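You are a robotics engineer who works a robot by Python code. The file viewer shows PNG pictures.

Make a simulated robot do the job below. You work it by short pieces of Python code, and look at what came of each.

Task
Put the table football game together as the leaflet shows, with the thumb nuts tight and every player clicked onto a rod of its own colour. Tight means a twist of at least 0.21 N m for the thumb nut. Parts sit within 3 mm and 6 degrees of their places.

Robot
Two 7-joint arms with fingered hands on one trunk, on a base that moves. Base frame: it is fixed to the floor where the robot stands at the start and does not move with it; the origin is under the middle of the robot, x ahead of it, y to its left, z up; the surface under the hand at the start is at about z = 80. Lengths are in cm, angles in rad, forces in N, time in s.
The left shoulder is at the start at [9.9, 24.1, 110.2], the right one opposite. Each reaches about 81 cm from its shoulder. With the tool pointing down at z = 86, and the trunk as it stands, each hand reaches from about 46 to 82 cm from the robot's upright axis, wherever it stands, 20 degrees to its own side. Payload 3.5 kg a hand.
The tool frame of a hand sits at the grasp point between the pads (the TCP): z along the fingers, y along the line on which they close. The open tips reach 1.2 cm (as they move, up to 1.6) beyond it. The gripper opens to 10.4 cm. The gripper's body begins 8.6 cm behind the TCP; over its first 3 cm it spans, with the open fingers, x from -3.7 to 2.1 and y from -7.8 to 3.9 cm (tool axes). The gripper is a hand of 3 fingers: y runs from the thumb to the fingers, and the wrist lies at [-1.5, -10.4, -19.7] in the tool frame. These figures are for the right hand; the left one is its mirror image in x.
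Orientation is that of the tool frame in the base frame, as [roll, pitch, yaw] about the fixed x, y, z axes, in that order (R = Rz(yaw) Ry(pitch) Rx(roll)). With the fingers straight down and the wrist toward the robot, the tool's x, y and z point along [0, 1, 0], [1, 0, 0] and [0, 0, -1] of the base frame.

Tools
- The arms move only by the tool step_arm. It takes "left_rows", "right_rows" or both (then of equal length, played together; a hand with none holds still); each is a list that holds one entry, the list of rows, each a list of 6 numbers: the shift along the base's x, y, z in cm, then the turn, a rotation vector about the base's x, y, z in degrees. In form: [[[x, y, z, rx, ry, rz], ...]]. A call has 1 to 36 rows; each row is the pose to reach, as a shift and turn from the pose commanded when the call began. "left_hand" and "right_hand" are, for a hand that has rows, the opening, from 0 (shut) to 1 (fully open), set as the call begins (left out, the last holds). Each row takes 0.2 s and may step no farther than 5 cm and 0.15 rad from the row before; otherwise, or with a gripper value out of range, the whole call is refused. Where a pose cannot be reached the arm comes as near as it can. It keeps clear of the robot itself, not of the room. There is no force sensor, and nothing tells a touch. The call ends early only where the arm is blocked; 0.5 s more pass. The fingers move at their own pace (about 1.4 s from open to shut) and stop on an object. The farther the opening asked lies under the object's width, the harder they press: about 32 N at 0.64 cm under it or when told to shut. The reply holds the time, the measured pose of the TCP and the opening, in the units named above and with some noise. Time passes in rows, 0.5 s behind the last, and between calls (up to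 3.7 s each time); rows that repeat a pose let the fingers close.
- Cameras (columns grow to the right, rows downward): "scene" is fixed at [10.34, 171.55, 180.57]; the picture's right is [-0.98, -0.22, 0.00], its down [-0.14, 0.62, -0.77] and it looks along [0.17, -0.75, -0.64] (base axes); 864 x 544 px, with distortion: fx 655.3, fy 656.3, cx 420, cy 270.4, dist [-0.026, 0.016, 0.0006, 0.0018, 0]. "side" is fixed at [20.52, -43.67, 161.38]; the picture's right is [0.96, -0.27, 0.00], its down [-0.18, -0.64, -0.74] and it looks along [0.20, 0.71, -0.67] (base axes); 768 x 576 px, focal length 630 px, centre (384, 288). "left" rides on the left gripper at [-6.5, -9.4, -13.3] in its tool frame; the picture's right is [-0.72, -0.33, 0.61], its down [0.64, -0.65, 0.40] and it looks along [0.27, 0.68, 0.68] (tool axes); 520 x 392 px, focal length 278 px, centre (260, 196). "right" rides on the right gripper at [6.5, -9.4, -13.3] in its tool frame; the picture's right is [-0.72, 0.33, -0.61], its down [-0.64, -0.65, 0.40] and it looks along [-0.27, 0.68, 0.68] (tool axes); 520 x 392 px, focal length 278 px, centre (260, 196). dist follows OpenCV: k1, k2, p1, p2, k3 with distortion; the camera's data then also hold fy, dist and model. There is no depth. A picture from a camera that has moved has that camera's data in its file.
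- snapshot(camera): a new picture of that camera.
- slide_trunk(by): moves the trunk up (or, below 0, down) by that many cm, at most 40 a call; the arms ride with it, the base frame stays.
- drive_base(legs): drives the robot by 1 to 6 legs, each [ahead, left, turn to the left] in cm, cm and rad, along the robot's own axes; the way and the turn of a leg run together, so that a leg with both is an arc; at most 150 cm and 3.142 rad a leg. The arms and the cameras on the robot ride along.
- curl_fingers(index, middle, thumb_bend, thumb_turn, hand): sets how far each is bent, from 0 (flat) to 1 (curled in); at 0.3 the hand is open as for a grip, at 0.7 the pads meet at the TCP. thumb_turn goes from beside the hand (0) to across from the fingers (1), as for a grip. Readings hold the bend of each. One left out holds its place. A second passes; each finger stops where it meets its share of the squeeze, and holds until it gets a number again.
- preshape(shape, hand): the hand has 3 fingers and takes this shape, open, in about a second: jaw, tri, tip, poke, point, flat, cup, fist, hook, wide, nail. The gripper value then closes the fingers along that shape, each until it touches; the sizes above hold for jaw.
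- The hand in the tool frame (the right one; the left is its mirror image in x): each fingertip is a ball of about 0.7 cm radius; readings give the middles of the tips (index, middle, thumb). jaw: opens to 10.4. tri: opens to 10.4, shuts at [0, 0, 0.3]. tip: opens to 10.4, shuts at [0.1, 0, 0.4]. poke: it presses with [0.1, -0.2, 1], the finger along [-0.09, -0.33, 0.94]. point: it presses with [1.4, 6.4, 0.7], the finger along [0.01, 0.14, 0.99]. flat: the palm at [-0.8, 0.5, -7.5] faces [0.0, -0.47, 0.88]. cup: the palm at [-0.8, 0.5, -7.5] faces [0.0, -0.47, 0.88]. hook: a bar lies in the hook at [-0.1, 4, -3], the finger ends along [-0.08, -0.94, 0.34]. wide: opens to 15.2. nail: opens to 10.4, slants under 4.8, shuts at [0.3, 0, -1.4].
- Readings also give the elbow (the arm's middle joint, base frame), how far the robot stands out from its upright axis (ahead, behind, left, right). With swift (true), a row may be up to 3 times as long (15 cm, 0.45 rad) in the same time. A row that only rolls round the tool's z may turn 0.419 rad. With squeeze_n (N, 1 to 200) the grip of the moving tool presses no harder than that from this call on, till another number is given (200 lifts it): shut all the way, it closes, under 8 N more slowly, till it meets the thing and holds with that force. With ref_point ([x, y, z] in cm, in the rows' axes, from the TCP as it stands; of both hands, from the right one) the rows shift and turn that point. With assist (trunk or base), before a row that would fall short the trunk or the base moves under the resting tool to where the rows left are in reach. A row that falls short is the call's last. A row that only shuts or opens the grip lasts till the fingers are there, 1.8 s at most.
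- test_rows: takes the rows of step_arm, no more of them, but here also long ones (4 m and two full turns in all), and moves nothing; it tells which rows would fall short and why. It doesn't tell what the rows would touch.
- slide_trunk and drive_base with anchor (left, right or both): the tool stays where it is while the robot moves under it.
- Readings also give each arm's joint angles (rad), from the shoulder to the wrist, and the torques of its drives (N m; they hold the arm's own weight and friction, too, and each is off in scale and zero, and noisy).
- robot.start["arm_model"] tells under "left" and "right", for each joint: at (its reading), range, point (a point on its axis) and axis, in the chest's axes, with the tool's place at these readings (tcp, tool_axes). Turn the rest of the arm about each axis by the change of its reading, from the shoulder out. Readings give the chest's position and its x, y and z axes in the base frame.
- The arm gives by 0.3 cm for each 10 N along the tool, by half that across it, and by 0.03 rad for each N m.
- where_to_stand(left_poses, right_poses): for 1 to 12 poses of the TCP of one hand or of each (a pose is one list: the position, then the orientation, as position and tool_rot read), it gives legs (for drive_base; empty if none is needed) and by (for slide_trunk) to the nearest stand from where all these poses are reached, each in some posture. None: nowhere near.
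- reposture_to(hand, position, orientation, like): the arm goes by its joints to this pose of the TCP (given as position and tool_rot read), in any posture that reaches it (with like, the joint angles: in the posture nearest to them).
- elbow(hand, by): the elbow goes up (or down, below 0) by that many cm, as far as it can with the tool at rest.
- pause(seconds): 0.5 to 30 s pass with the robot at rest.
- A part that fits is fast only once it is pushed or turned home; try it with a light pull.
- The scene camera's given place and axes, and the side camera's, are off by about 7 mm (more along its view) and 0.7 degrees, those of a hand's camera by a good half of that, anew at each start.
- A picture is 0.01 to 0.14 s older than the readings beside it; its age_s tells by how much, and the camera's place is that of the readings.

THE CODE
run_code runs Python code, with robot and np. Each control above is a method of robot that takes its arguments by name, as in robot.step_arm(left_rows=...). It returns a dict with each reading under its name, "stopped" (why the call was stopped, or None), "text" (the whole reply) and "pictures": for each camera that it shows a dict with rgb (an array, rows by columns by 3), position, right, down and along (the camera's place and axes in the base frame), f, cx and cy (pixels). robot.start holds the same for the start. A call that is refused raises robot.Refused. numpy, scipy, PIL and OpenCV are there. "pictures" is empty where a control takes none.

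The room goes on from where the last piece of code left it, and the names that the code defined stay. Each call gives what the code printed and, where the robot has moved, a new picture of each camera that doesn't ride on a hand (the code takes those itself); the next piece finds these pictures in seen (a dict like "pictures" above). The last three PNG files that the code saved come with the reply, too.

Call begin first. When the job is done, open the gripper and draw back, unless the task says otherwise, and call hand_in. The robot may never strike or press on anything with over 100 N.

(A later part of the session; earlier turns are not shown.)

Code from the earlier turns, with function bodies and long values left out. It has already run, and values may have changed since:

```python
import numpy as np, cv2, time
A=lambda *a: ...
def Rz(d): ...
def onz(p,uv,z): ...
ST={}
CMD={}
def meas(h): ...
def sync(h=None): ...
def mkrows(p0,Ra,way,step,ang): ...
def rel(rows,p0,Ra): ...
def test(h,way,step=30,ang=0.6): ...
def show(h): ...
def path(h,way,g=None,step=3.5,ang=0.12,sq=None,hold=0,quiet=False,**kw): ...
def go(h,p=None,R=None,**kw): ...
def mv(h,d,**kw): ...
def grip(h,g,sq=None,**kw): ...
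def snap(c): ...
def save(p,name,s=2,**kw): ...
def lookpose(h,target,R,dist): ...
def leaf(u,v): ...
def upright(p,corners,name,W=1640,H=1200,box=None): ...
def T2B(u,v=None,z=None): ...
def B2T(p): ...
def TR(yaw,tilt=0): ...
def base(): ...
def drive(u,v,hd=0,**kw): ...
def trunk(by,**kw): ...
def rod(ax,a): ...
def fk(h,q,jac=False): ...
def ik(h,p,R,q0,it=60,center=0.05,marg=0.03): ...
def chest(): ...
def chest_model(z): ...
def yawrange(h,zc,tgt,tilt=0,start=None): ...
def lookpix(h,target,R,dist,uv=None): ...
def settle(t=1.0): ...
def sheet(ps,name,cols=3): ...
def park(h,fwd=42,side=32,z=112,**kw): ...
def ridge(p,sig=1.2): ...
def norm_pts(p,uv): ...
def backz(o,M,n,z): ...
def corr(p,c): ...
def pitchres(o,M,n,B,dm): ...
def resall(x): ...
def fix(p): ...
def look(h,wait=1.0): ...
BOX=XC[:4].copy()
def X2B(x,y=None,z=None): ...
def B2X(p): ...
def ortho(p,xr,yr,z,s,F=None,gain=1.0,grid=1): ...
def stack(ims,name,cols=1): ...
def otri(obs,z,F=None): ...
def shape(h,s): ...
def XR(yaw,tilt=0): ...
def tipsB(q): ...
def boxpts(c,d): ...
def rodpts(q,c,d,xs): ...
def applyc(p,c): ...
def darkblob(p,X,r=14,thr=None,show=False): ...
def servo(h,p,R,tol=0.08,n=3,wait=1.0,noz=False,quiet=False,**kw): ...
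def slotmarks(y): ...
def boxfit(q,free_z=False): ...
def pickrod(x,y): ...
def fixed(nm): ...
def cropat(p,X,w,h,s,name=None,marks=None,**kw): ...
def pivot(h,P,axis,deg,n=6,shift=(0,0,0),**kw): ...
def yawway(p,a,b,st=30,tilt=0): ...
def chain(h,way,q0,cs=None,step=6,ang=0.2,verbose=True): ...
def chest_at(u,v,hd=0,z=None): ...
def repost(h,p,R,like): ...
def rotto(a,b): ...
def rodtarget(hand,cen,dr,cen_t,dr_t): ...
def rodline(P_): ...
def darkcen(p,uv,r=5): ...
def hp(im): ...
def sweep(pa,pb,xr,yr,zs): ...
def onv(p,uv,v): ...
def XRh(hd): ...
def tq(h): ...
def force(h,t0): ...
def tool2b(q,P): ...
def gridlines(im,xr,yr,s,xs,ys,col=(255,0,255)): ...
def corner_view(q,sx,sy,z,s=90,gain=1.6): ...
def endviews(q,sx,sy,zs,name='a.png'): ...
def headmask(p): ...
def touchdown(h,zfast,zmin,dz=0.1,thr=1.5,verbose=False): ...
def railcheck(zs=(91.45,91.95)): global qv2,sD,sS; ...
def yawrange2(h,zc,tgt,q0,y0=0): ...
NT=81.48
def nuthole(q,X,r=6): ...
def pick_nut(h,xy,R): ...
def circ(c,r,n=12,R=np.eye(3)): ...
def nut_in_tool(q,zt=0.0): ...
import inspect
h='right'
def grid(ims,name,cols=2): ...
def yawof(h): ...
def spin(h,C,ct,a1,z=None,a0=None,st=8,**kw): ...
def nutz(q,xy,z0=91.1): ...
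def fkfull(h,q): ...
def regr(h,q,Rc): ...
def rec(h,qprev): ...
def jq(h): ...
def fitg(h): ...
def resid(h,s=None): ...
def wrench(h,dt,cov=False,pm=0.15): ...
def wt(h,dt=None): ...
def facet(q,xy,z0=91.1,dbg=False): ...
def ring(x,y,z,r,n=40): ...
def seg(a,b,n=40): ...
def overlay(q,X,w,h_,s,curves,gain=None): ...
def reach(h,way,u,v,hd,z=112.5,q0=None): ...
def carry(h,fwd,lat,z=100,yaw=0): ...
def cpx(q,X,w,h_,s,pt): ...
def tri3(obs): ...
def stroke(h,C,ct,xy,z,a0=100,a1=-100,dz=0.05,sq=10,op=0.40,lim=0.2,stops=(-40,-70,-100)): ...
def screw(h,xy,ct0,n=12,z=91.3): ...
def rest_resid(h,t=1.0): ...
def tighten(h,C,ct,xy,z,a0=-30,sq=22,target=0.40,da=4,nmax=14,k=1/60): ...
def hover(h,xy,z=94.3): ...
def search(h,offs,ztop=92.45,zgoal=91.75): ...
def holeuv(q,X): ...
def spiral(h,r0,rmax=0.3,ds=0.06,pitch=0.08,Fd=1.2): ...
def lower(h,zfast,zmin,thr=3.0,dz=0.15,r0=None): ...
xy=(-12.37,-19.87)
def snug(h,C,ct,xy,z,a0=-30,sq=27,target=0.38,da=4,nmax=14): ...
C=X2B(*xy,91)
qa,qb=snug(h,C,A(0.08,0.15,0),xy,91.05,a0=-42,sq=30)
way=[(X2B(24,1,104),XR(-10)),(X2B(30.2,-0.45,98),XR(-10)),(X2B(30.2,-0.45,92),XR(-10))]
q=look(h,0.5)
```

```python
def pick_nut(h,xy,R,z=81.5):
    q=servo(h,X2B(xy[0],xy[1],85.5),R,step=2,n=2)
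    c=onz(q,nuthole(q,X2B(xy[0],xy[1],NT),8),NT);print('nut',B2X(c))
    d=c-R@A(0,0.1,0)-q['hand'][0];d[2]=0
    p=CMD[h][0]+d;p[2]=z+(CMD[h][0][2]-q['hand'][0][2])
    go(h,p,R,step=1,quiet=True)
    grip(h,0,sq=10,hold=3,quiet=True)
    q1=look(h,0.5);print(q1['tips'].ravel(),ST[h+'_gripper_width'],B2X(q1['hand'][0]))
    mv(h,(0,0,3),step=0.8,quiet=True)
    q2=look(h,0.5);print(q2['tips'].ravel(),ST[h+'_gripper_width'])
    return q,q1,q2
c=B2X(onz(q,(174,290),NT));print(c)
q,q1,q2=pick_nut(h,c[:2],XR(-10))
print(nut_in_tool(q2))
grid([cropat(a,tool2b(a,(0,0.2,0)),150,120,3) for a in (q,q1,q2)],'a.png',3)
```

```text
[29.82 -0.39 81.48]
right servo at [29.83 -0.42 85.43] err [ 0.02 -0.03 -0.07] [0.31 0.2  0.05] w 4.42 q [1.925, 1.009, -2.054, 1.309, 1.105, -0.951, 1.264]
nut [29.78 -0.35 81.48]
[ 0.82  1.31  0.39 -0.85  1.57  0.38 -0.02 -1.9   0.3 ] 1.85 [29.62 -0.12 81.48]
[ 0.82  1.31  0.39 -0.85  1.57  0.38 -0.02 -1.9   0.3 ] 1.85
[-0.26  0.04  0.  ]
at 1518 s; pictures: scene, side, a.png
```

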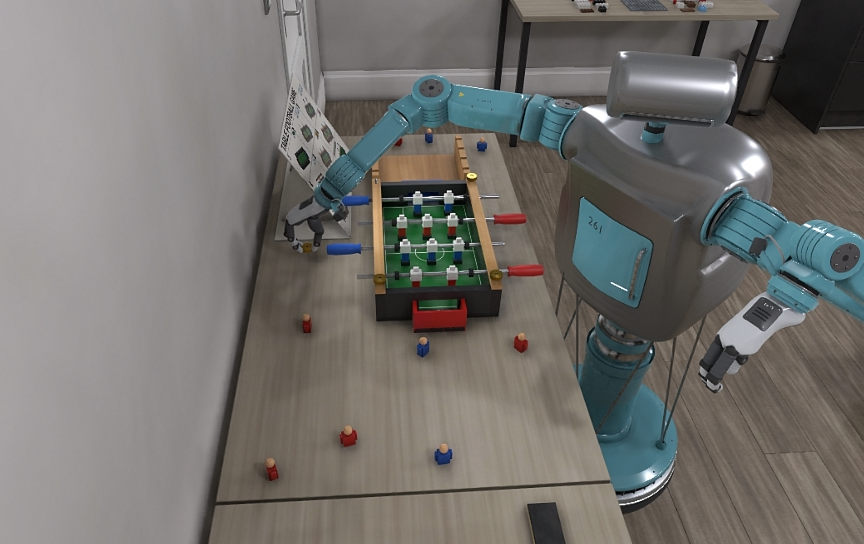

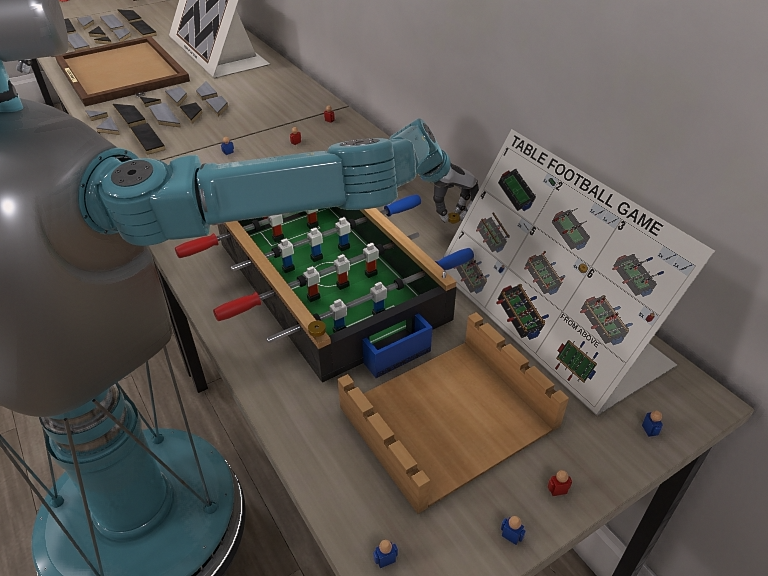

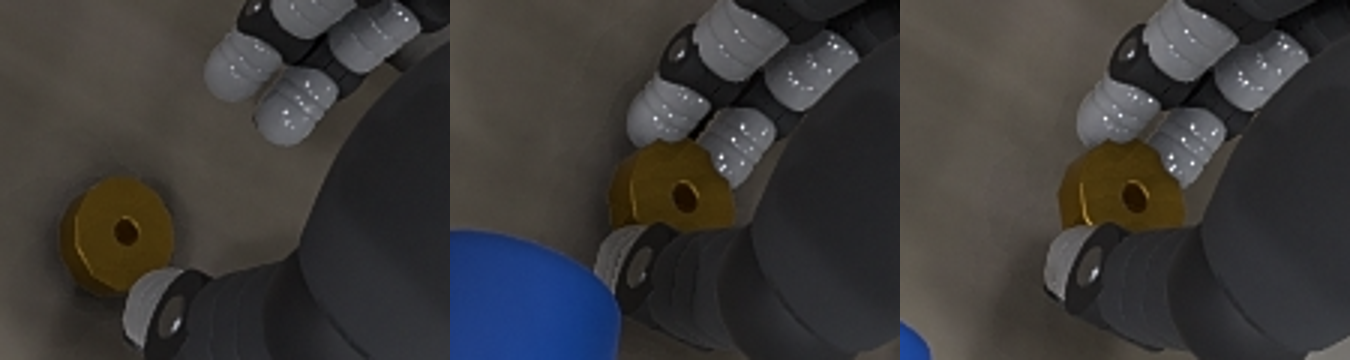

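```python
go(h,X2B(29.5,0,98),None,step=2,quiet=True)
carry(h,55,-21,z=102)
drive(-1,38.5,0)
xy=(12.35,-19.83)
p=X2B(*xy,91.5)
print(test(h,[(p,XR(0))]+yawway(p,0,100,20)+yawway(p,100,-100,20)))
q,ct,cb=hover(h,xy)
```

```text
base (array([-1.3 , 38.55]), np.float64(-0.2988155002322941)) None
every row is in reach
right fingertips at the last pose, as now bent (base frame): [[52.9, 32.5, 91.0], [51.4, 32.0, 91.0], [51.8, 35.6, 91.1]]
right servo at [ 12.4  -19.6   94.33] err [0.02 0.04 0.03] [-0.09  0.02 -0.12] w 1.91 q [2.07, 0.768, -1.927, 1.768, 1.164, -1.061, 1.154]
[-0.28  0.05  0.  ] [ 12.44 -19.88  94.33]
at 1532 s; pictures: scene, side, a.png
```

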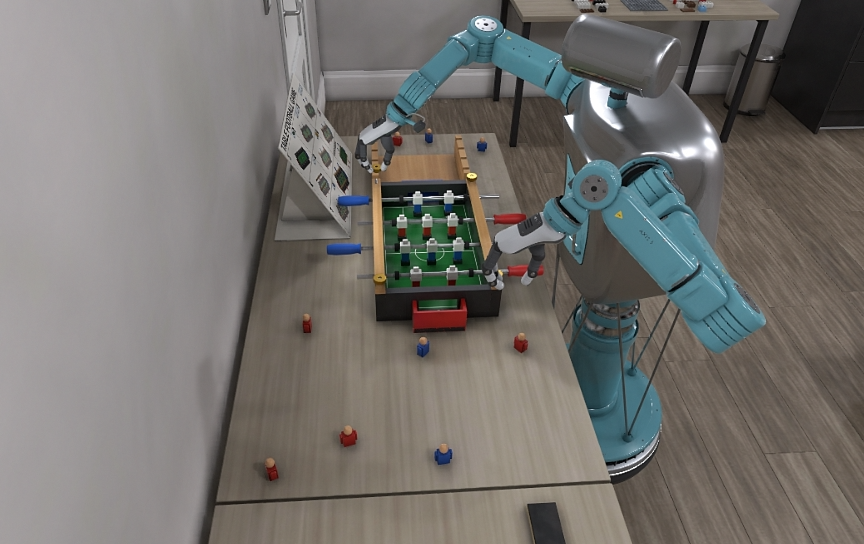

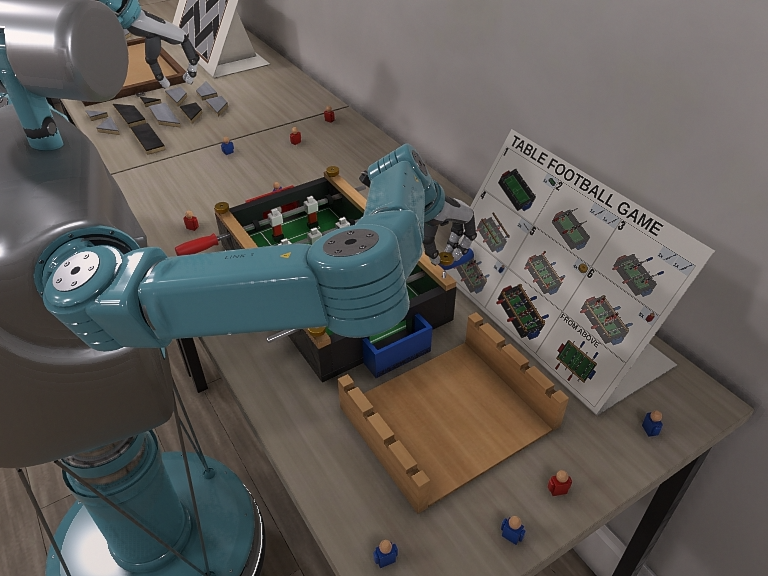

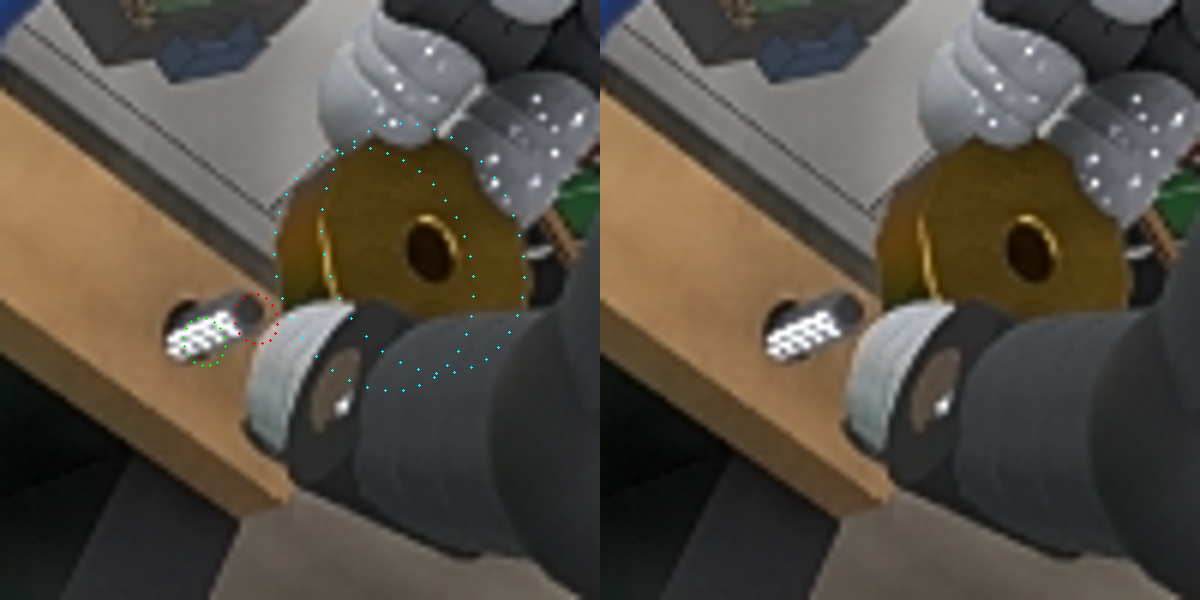

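```python
s1=B2X(onz(q,cpx(q,X2B(*xy,92),100,100,6,(243,313)),90.85));s2=B2X(onz(q,cpx(q,X2B(*xy,92),100,100,6,(187,337)),89.67));print(s1,s2,cb)
d=(s1+s2)/2-cb;d[2]=-0.8
mv(h,Rz(16.58)@d,quiet=True)
r0=lower(h,92.7,91.1,thr=3.5)
if CMD[h][0][2]>91.7:
    if spiral(h,r0): lower(h,None,91.1,r0=r0,thr=3.5)
qr=look('right',0.7);print(B2X(qr['hand'][0]),nut_in_tool(qr),B2X(tool2b(qr,nut_in_tool(qr))))
cropat(qr,X2B(*xy,91.3),100,100,6,'a.png')
```

```text
[ 12.43 -19.71  90.85] [ 12.36 -19.64  89.67] [ 12.44 -19.88  94.33]
92.55/92.55: -0.7,-1.0,0.9 | 92.40/92.50: -0.0,-0.2,0.1 | 92.25/92.33: -0.6,-0.9,0.7 | 92.10/92.22: 0.2,-0.8,1.2 | 91.95/92.20: -0.8,-1.8,4.1
-0.01,0.02: 1.5,-0.2,2.2 | -0.04,-0.00: 1.4,-0.0,2.8 | -0.02,-0.05: 1.5,0.3,3.9 | 0.05,-0.05: -0.9,0.1,3.2 | 0.08,0.00: -1.4,-0.3,2.5 | 0.06,0.06: -1.4,-0.5,3.2 | 0.01,0.10: -0.1,-0.1,2.4 | -0.05,0.09: 0.3,-0.2,2.5 | -0.10,0.06: 1.3,0.0,2.6 | -0.12,-0.00: 0.3,0.9,2.6 | -0.11,-0.06: 0.4,1.1,2.7 | -0.07,-0.11: -1.2,0.6,2.7 | -0.02,-0.14: -1.5,0.9,2.8 | 0.04,-0.14: -1.4,-0.0,2.7 | 0.10,-0.11: -1.2,-0.2,3.1 | 0.14,-0.07: -1.5,-1.7,4.7 | 0.16,-0.01: 0.8,-1.7,2.8 | 0.16,0.05: -0.2,-1.9,3.2 | 0.13,0.11: -0.2,-1.3,0.8
91.80/91.90: 0.2,-0.0,0.2 | 91.65/91.65: -0.4,-1.1,0.8 | 91.50/91.54: -0.5,-0.9,0.9 | 91.35/91.40: 0.5,0.2,-0.1 | 91.20/91.38: -0.2,1.7,1.4 | 91.05/91.35: -1.2,2.0,3.5
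[ 12.52 -19.22  91.42] [-0.39  0.1   0.  ] [ 12.62 -19.61  91.42]
at 1550 s; pictures: scene, side, a.png
```

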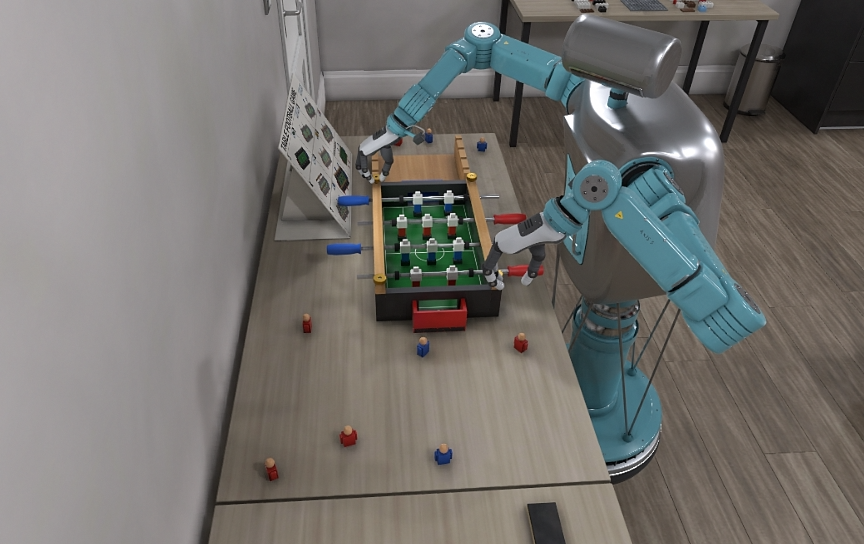

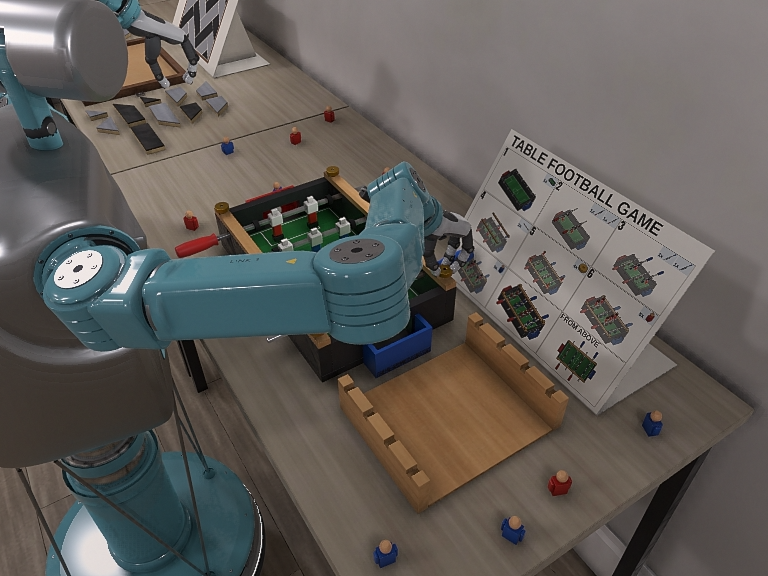

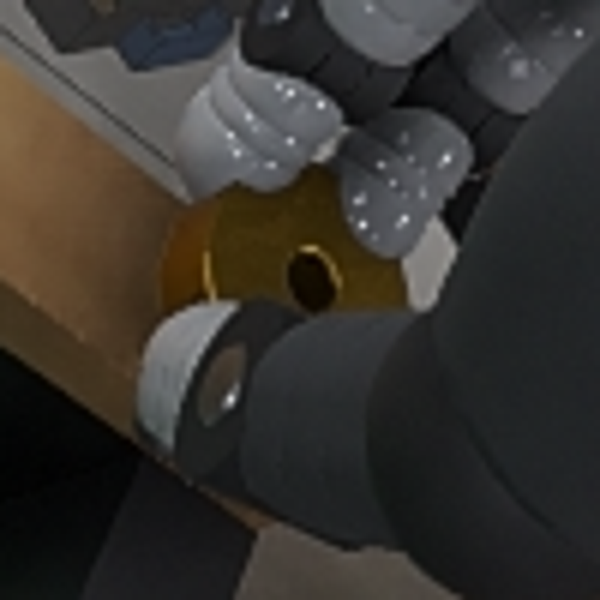

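```python
print(qr['tips'],ST['right_gripper_width'])
R=XR(-70,35);p=X2B(17.5,-10.5,95.5)
way=[(X2B(5,20,106),XR(-30,10)),(X2B(15,-2,102),R),(p,R,2)]
print(test('left',way))
path('left',way)
ql=look('left',1.2);qr=look('right',0)
x,y=12.42,-19.68
cv=[(ring(x,y,91.5,1.33,36),'cyan'),(ring(x,y,90.6,1.33,36),'cyan'),(ring(x,y,90.1,0.8,24),'yellow'),(ring(x,y,89.67,0.3,16),'lime')]
grid([overlay(a,X2B(x,y,91),70,70,8,c,1.4) for a in (ql,qr) for c in (cv,[])],'a.png',2)
```

```text
[[ 0.75  0.9   0.35]
 [-0.87  1.28  0.32]
 [ 0.01 -1.67  0.19]] 1.39
every row is in reach
left fingertips at the last pose, as now bent (base frame): [[54.8, 41.9, 96.4], [56.3, 42.9, 96.5], [53.3, 45.4, 93.9]]
left p [54.28 44.14 95.63] err [-0.01  0.11  0.13] rerr [ 0.    0.22 -0.25] w 3.1 q [1.506, 0.113, -1.265, 0.927, 2.066, -0.585, -0.929]
at 1556 s; pictures: scene, side, a.png
```

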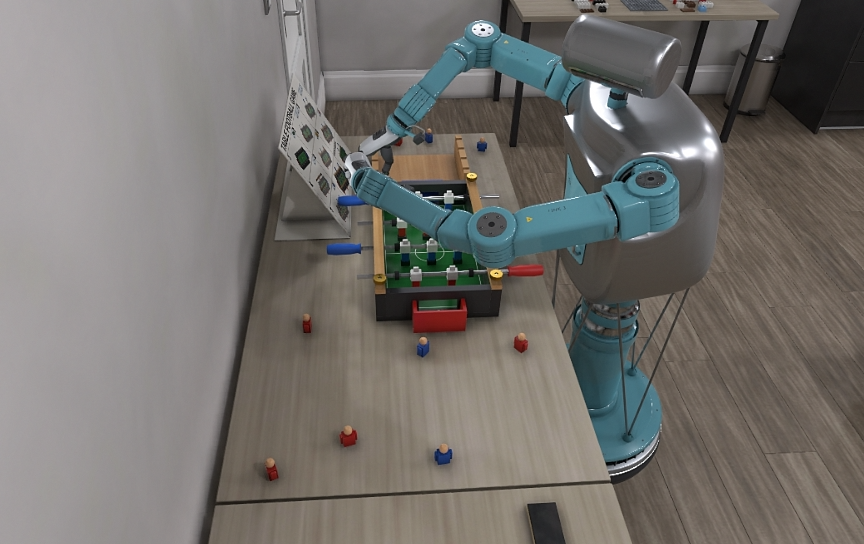

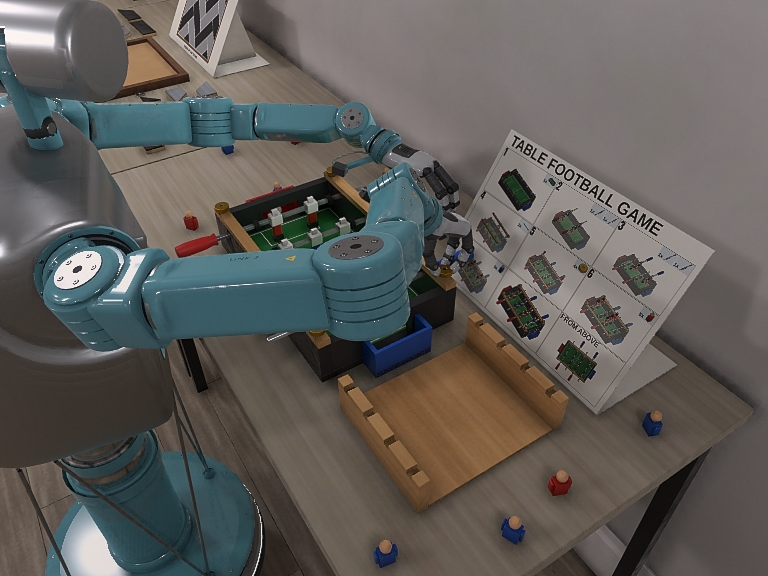

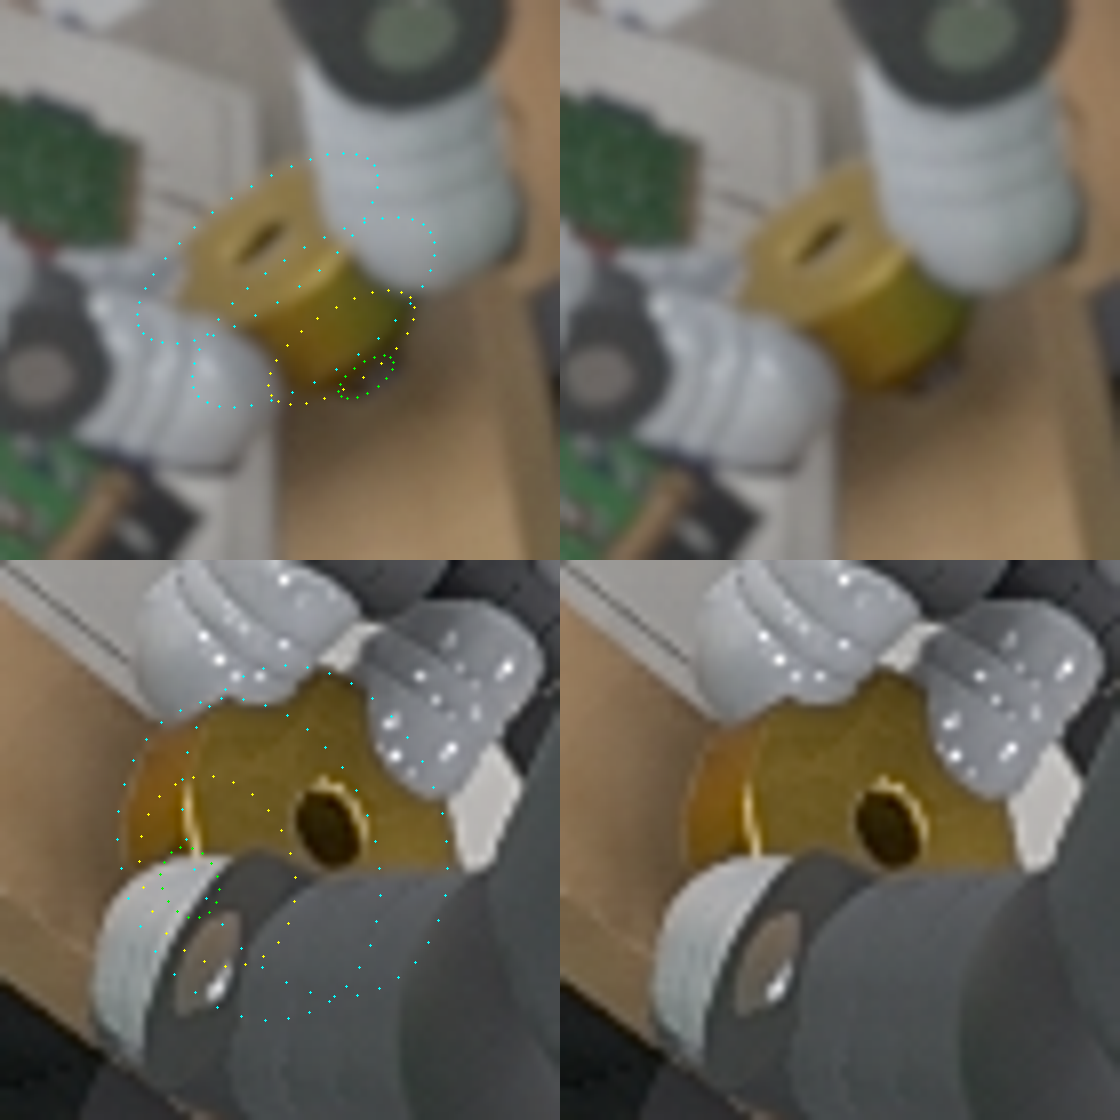

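```python
mv(h,(0,0,0.2),quiet=True)
grip(h,0.4,quiet=True)
ql=look('left',0.7)
path('left',[(X2B(15,-2,102),None,2),(X2B(5,20,106),XR(-30,10))],quiet=True)
park('left',fwd=38,side=40,z=108,quiet=True)
xy=(12.42,-19.72);C=X2B(*xy,91);ct=A(0.03,0.15,0)
spin(h,C,ct,100,z=91.3,a0=0);q=look(h,0.7);qs=[q];print(nutz(q,xy,91.5),facet(q,xy,91.5)[0],'elbow',B2X(A(ST['right_elbow'])))
for k in range(3):
    q,t=stroke(h,C,ct,xy,91.3-0.04*k);qs.append(q)
    if t:break
grid([cropat(ql,X2B(*xy,91.2),80,70,4)]+[cropat(q,X2B(*xy,91.2),80,70,4) for q in qs[-5:]],'b.png',3)
```

```text
[ 12.37 -19.7   91.61] 13.5 elbow [-11.32 -34.91 112.31]
-40: F -2,2,-1 M 0.02 w 2.1 | -70: F -1,3,-0 M -0.00 w 2.09 | -100: F 1,3,-1 M -0.06 w 2.15
   nut [ 12.42 -19.72  91.41] [ 12.5  -19.8   91.25] 22.4
-40: F -4,-2,1 M 0.17 w 2.06 | -70: F -4,-1,0 M 0.17 w 2.06 | -100: F -6,1,2 M 0.20 w 2.19
   nut [ 12.34 -19.69  91.34] [ 12.44 -19.85  91.33] 13.0
at 1606 s; pictures: scene, side, b.png
```

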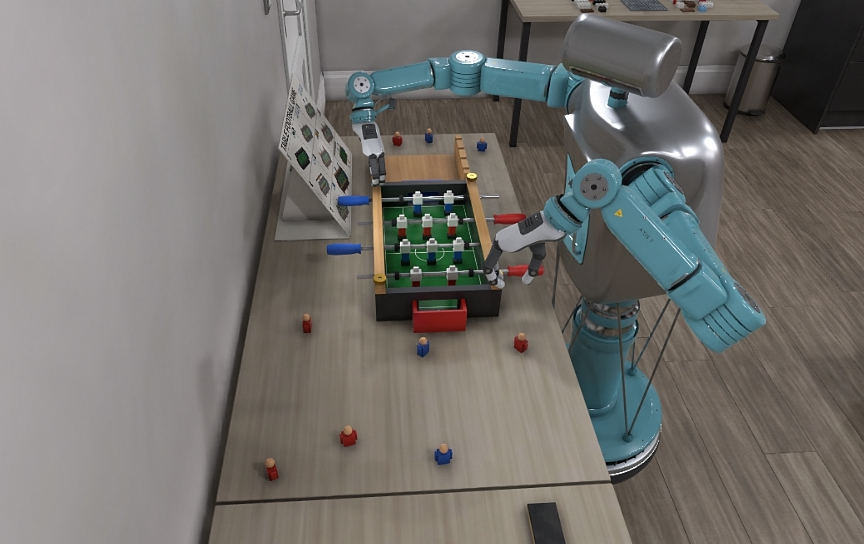

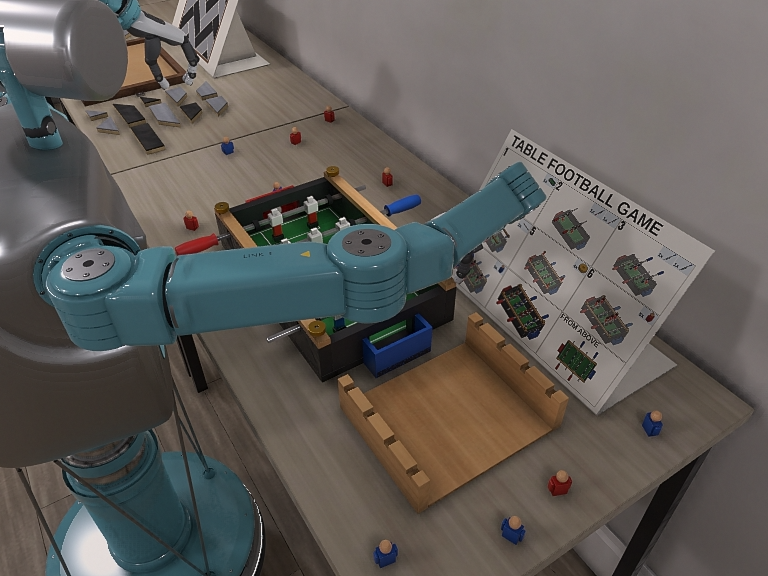

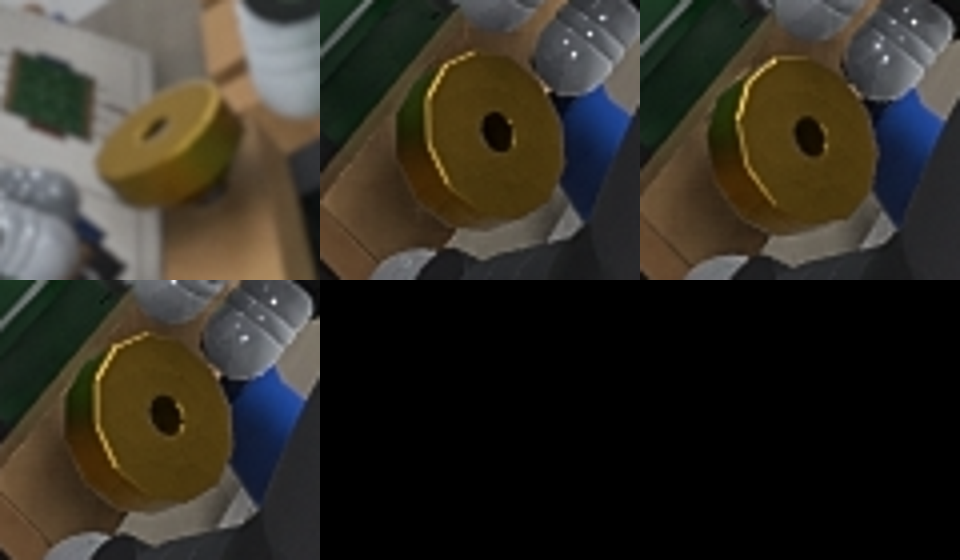

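```python
print(ST['time'],B2X(meas(h)[0]),yawof(h),ST[h+'_gripper_width'])
def stroke(h,C,ct,xy,z,a0=100,a1=-100,dz=0.05,sq=10,op=0.40,lim=0.13,stops=(-40,-70,-100)):
    p=CMD[h][0].copy();p[2]=z;go(h,p,None,quiet=True)
    grip(h,0,sq=sq,hold=2,quiet=True)
    out=[];tight=False;ap=a0
    for a in stops:
        r=spin(h,C,ct,a,z=z-dz*(a0-a)/(a0-a1),a0=ap);ap=a
        if r['stopped']: print(out);return None,True
        settle(0.7);w=wt(h);mc=w[3]+0.035*w[0];out.append(f"{a:.0f}: F {w[0]:.0f},{w[1]:.0f},{w[2]:.0f} Mc {mc:.2f} w {ST[h+'_gripper_width']}")
        if mc>lim: tight=True;break
    print(' | '.join(out))
    grip(h,op,quiet=True)
    spin(h,C,ct,a0,z=z,a0=a)
    q=look(h,0.7);print('   nut',nutz(q,xy,z+0.2),B2X(q['hand'][0]+q['hand'][1]@ct),facet(q,xy,z+0.2)[0])
    return q,tight
for k in range(8):
    q,t=stroke(h,C,ct,xy,max(91.07,91.22-0.04*k));qs.append(q)
    if t:break
grid([cropat(q,X2B(*xy,91.2),80,70,4) for q in qs[-6:]],'b.png',3)
```

```text
1606.0 [ 12.49 -20.    91.34] 99.99973886664743 4.15
-40: F -2,-3,-1 Mc 0.00 w 2.16 | -70: F -2,-3,1 Mc 0.02 w 2.18 | -100: F -0,-1,1 Mc -0.03 w 2.17
   nut [ 12.36 -19.7   91.38] [ 12.41 -19.81  91.25] 25.0
-40: F -3,-2,2 Mc 0.04 w 1.9 | -70: F -3,0,1 Mc 0.01 w 1.91 | -100: F -4,0,1 Mc 0.00 w 1.84
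   nut [ 12.32 -19.68  91.29] [ 12.42 -19.83  91.17] 28.0
-40: F -4,-2,-1 Mc 0.01 w 1.98 | -70: F -3,-1,0 Mc 0.03 w 2.0 | -100: F -6,1,2 Mc 0.02 w 2.18
   nut [ 12.35 -19.69  91.27] [ 12.44 -19.74  91.06] 21.0
-40: F 0,-1,-1 Mc -0.04 w 2.04 | -70: F -1,-0,-2 Mc -0.07 w 2.12 | -100: F -2,1,-1 Mc -0.01 w 2.07
   nut [ 12.35 -19.69  91.39] [ 12.41 -19.75  91.13] 23.8
-40: F -2,1,-0 Mc -0.04 w 1.75 | -70: F -4,2,-0 Mc 0.04 w 1.86 | -100: F -5,3,1 Mc -0.02 w 1.92
   nut [ 12.42 -19.72  91.38] [ 12.6  -19.76  91.12] 17.0
-40: F -5,-3,1 Mc 0.13 w 1.91
   nut [ 12.39 -19.71  91.23] [ 12.56 -19.82  91.16] 17.2
at 1710 s; pictures: scene, side, b.png
```

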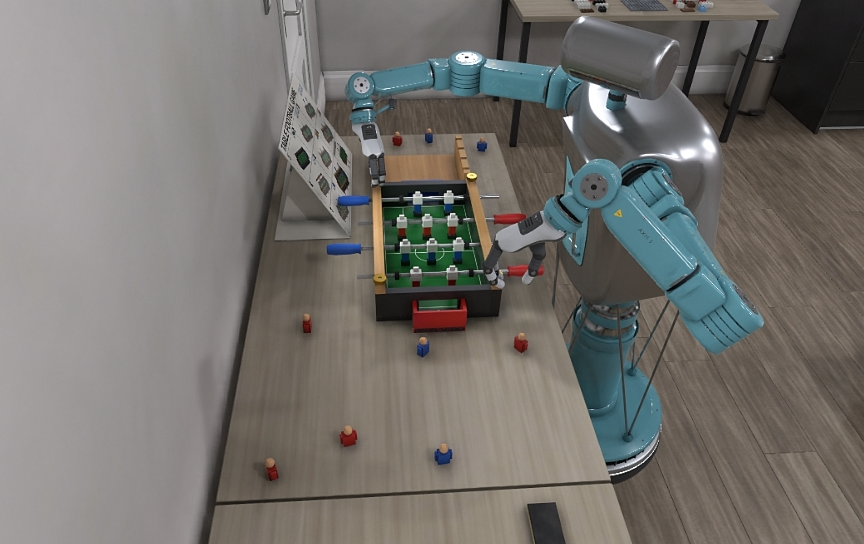

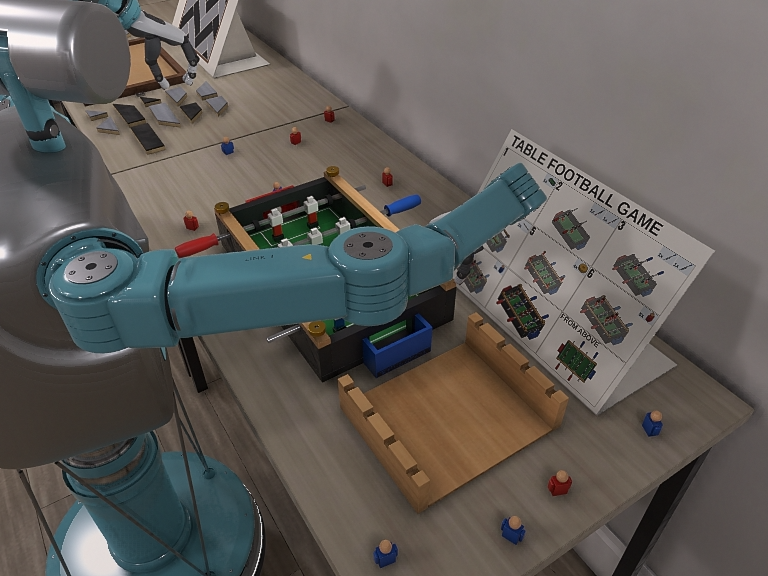

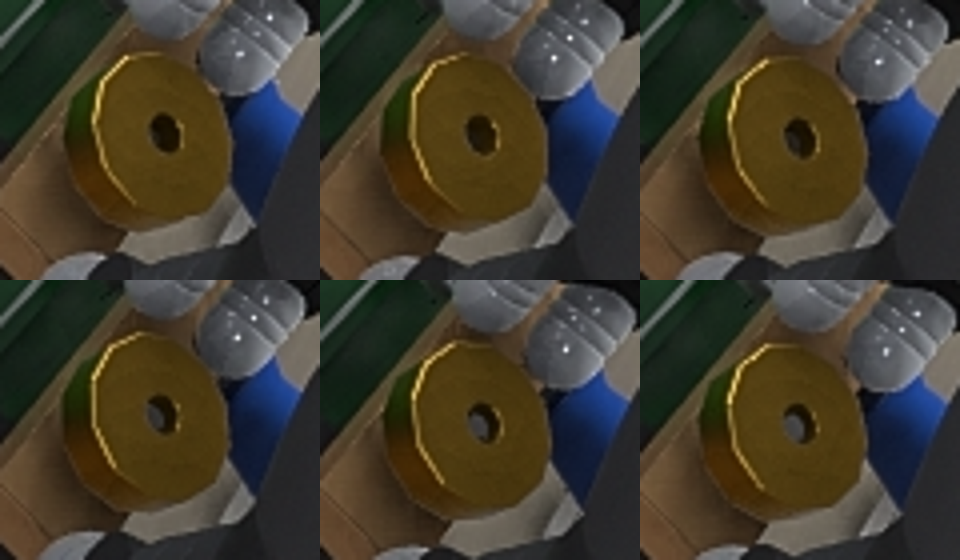

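```python
qa,qb=snug(h,C,A(0.08,0.15,0),xy,91.05,a0=-30,sq=28,nmax=16)
grid([cropat(q,X2B(*xy,91.1),80,70,6) for q in (qa,qb)],'a.png',2)
```

```text
-34 [-1.67  1.92  1.69  0.08] [0.05 0.36 0.11] m7 0.06 mc 0.02 1.39 [ 1.05 -0.69 -0.24]
-38 [-2.72  2.17  0.77  0.18] [0.07 0.58 0.24] m7 0.17 mc 0.08 1.38 [ 1.05 -0.69 -0.2 ]
-42 [-2.56  1.19  0.62  0.23] [0.01 0.47 0.28] m7 0.23 mc 0.15 1.48 [ 0.99 -0.96 -0.1 ]
-46 [-3.03  2.37  0.44  0.27] [0.12 0.63 0.32] m7 0.25 mc 0.17 1.48 [ 0.99 -0.96 -0.1 ]
-50 [-3.12  2.36  1.77  0.33] [-0.01  0.54  0.34] m7 0.27 mc 0.22 1.47 [ 0.99 -0.96 -0.1 ]
-54 [-5.05  0.6   0.47  0.39] [-0.37  0.77  0.47] m7 0.35 mc 0.21 1.47 [ 0.91 -0.73 -0.07]
-58 [-4.61  0.87 -0.14  0.38] [-0.25  0.77  0.47] m7 0.36 mc 0.22 1.44 [ 0.91 -0.73  0.01]
-62 [-5.2   3.17  1.38  0.41] [-0.2   0.98  0.48] m7 0.34 mc 0.23 1.44 [ 0.91 -0.73  0.01]
-66 [-4.63  2.48  0.32  0.42] [-0.17  0.88  0.48] m7 0.38 mc 0.25 1.44 [ 0.91 -0.73  0.01]
-70 [-4.74  1.84 -0.12  0.48] [-0.24  0.81  0.52] m7 0.42 mc 0.31 1.44 [ 0.91 -0.73  0.01]
-74 [-6.83  1.98  0.24  0.5 ] [-0.56  1.15  0.61] m7 0.43 mc 0.26 1.44 [ 0.91 -0.73  0.01]
best 0.31 last 0.26 facet 20.2 13.8 zero [-0.06  0.33  0.31  0.01]
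at 1735 s; pictures: scene, side, a.png
```

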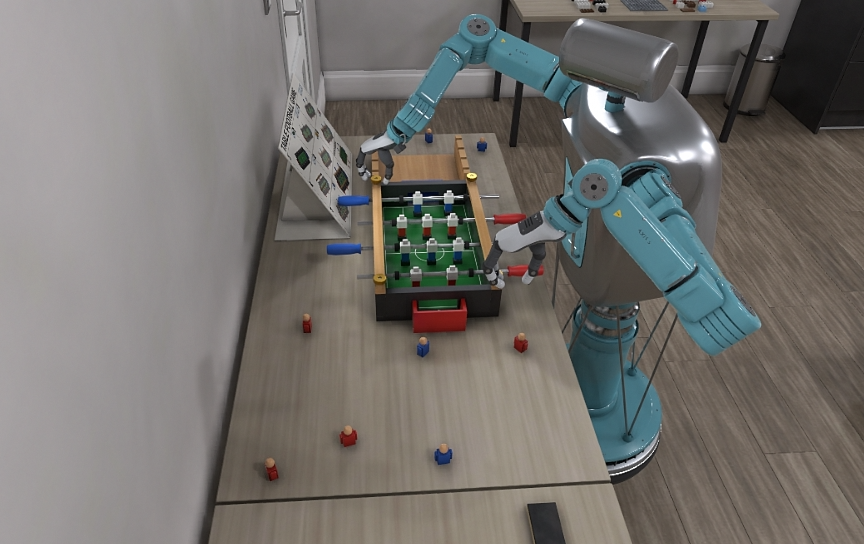

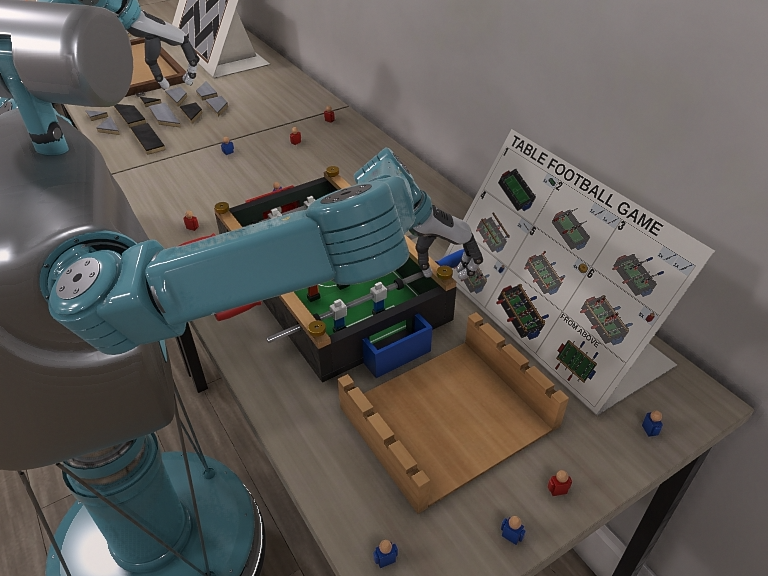

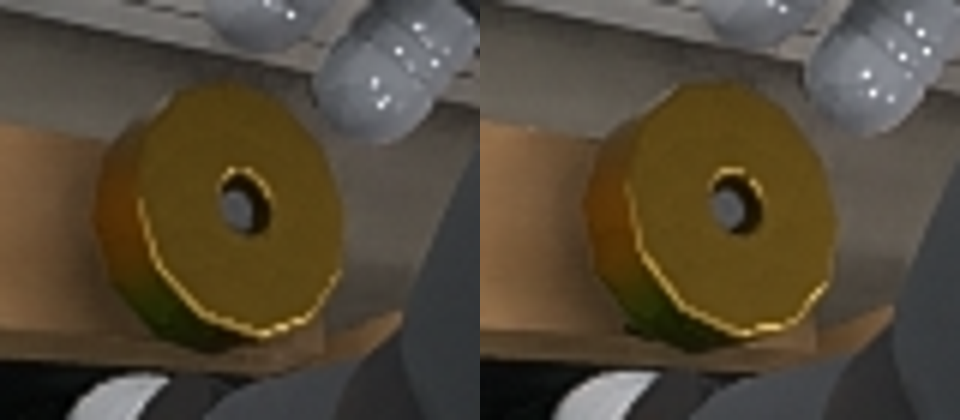

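```python
qa,qb=snug(h,C,A(0.14,0.12,0),xy,91.0,a0=-30,sq=28,nmax=14)
grid([cropat(q,X2B(*xy,91.1),80,70,6) for q in (qa,qb)],'a.png',2)
```

```text
-34 [-2.88  1.95 -0.56  0.13] [0.19 0.64 0.2 ] m7 0.11 mc 0.03 1.35 [ 0.57 -0.99 -0.22]
-38 [-8.94 -0.33 -0.38  0.25] [-0.56  1.49  0.38] m7 0.04 mc -0.06 1.16 [ 1.68 -0.99 -0.19]
-42 [-6.14  1.8  -0.53  0.44] [-0.11  1.03  0.5 ] m7 0.32 mc 0.22 1.18 [ 1.03 -0.89 -0.25]
-46 [-15.88   1.39   0.47   0.5 ] [-1.09  2.7   0.76] m7 0.18 mc -0.06 1.02 [ 1.17 -0.91  0.43]
-50 [-11.74   1.04  -0.23   0.2 ] [-0.93  2.24  0.54] m7 0.11 mc -0.21 0.71 [ 0.79 -0.82 -0.34]
-54 [-15.86  -8.38   3.56   0.58] [-2.88  1.68  1.01] m7 0.49 mc 0.02 0.68 [ 0.16 -1.08  0.27]
-58 [-2.36 -0.07  0.63  0.01] [-0.39  0.39  0.11] m7 0.02 mc -0.08 0.0 [ 0.62 -1.1  -0.1 ]
-62 [-6.51  0.96  1.43  0.14] [-0.77  1.1   0.32] m7 0.09 mc -0.09 0.0 [ 0.83 -0.94 -0.06]
-66 [-6.18  0.52  1.87  0.17] [-0.85  0.95  0.35] m7 0.13 mc -0.05 0.0 [ 0.83 -0.94 -0.06]
-70 [-5.54 -0.26  1.46  0.19] [-0.86  0.75  0.35] m7 0.17 mc -0.00 0.0 [ 0.83 -0.94 -0.06]
-74 [-7.03 -1.39  0.95  0.27] [-1.16  0.83  0.46] m7 0.24 mc 0.02 0.0 [ 0.75 -0.94 -0.06]
-78 [-5.9   0.15  0.23  0.19] [-0.82  0.89  0.36] m7 0.17 mc -0.01 0.0 [ 0.75 -0.94 -0.06]
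-82 [-4.75 -0.38  0.6   0.17] [-0.78  0.6   0.32] m7 0.17 mc 0.01 0.0 [ 0.75 -0.94 -0.06]
-86 [-4.79 -0.08  1.67  0.18] [-0.86  0.54  0.33] m7 0.18 mc 0.01 0.0 [ 0.75 -0.94 -0.06]
numpy/_core/fromnumeric.py:3860: RuntimeWarning: Mean of empty slice.
  return _methods._mean(a, axis=axis, dtype=dtype,
numpy/_core/_methods.py:144: RuntimeWarning: invalid value encountered in scalar divide
  ret = ret.dtype.type(ret / rcount)
best 0.22 last 0.01 facet 13.4 0.0 zero [-0.06  0.38  0.07 -0.02]
at 1762 s; pictures: scene, side, a.png
```

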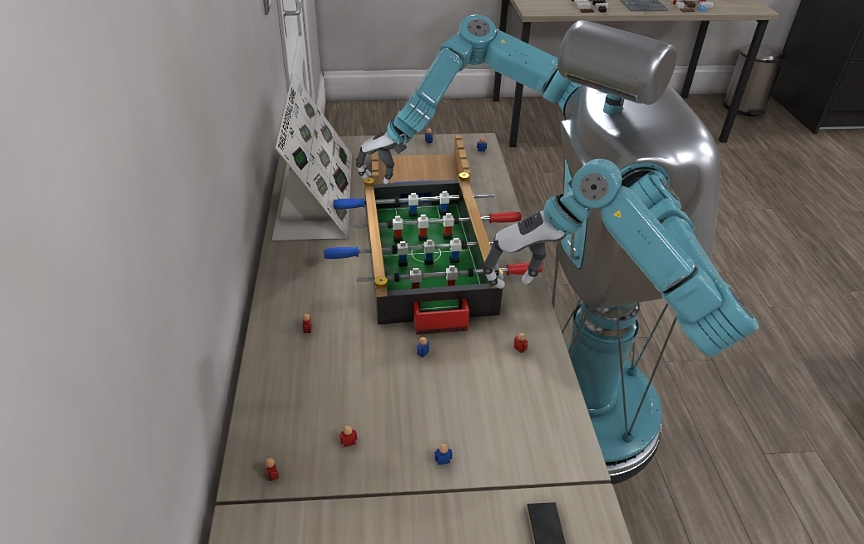

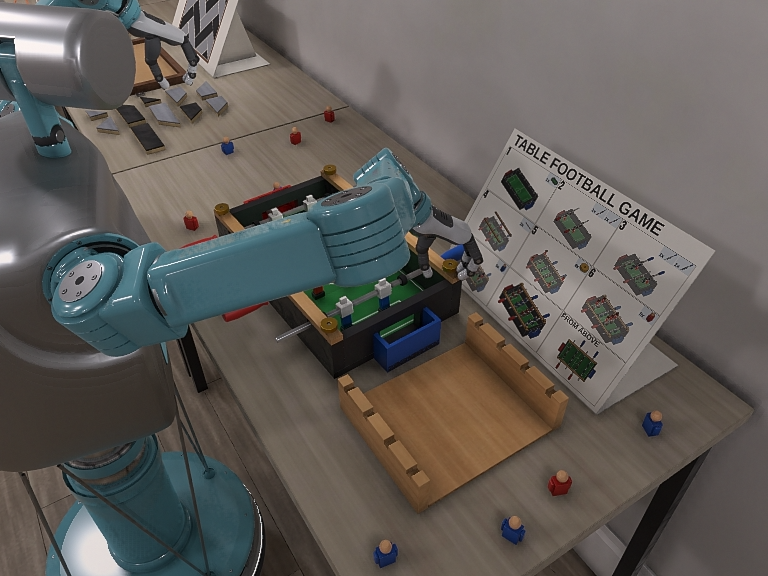

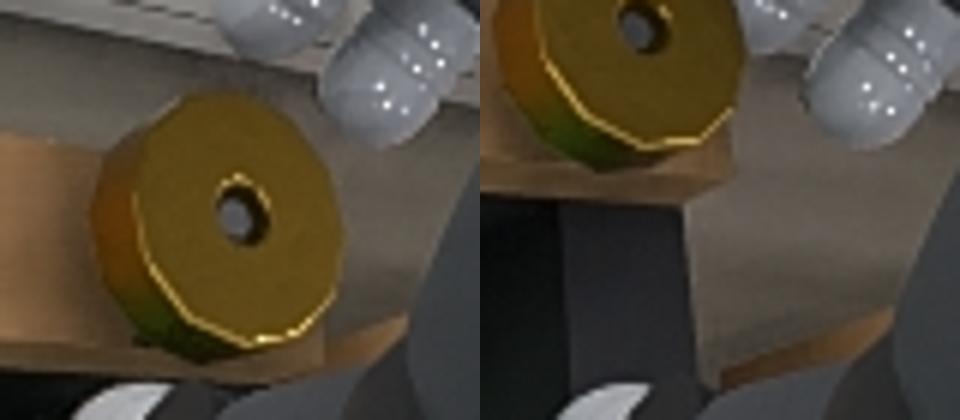

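```python
mv(h,(0,0,3),step=0.8,quiet=True,sq=10)
go(h,X2B(10,-15,100),XR(0),quiet=True)
sc=fixed('scene');sd=fixed('side')
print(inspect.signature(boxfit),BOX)
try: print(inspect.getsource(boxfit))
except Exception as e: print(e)
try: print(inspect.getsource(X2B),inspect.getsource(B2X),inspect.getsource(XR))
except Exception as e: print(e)
q=look(h,1);save(q,'a.png',2)
```

```text
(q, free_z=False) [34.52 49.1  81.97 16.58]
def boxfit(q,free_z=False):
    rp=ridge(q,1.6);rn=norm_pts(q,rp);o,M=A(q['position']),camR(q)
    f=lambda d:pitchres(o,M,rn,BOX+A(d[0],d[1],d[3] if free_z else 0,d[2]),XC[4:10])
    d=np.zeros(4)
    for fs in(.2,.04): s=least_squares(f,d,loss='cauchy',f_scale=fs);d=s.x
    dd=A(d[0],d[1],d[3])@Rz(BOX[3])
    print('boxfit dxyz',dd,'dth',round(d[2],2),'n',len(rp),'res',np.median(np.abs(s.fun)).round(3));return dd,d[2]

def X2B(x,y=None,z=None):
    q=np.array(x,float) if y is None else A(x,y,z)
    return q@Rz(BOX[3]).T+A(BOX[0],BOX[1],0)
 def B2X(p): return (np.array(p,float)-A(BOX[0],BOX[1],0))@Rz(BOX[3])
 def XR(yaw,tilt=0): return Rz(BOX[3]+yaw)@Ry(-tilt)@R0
at 1766 s; pictures: scene, side, a.png
```

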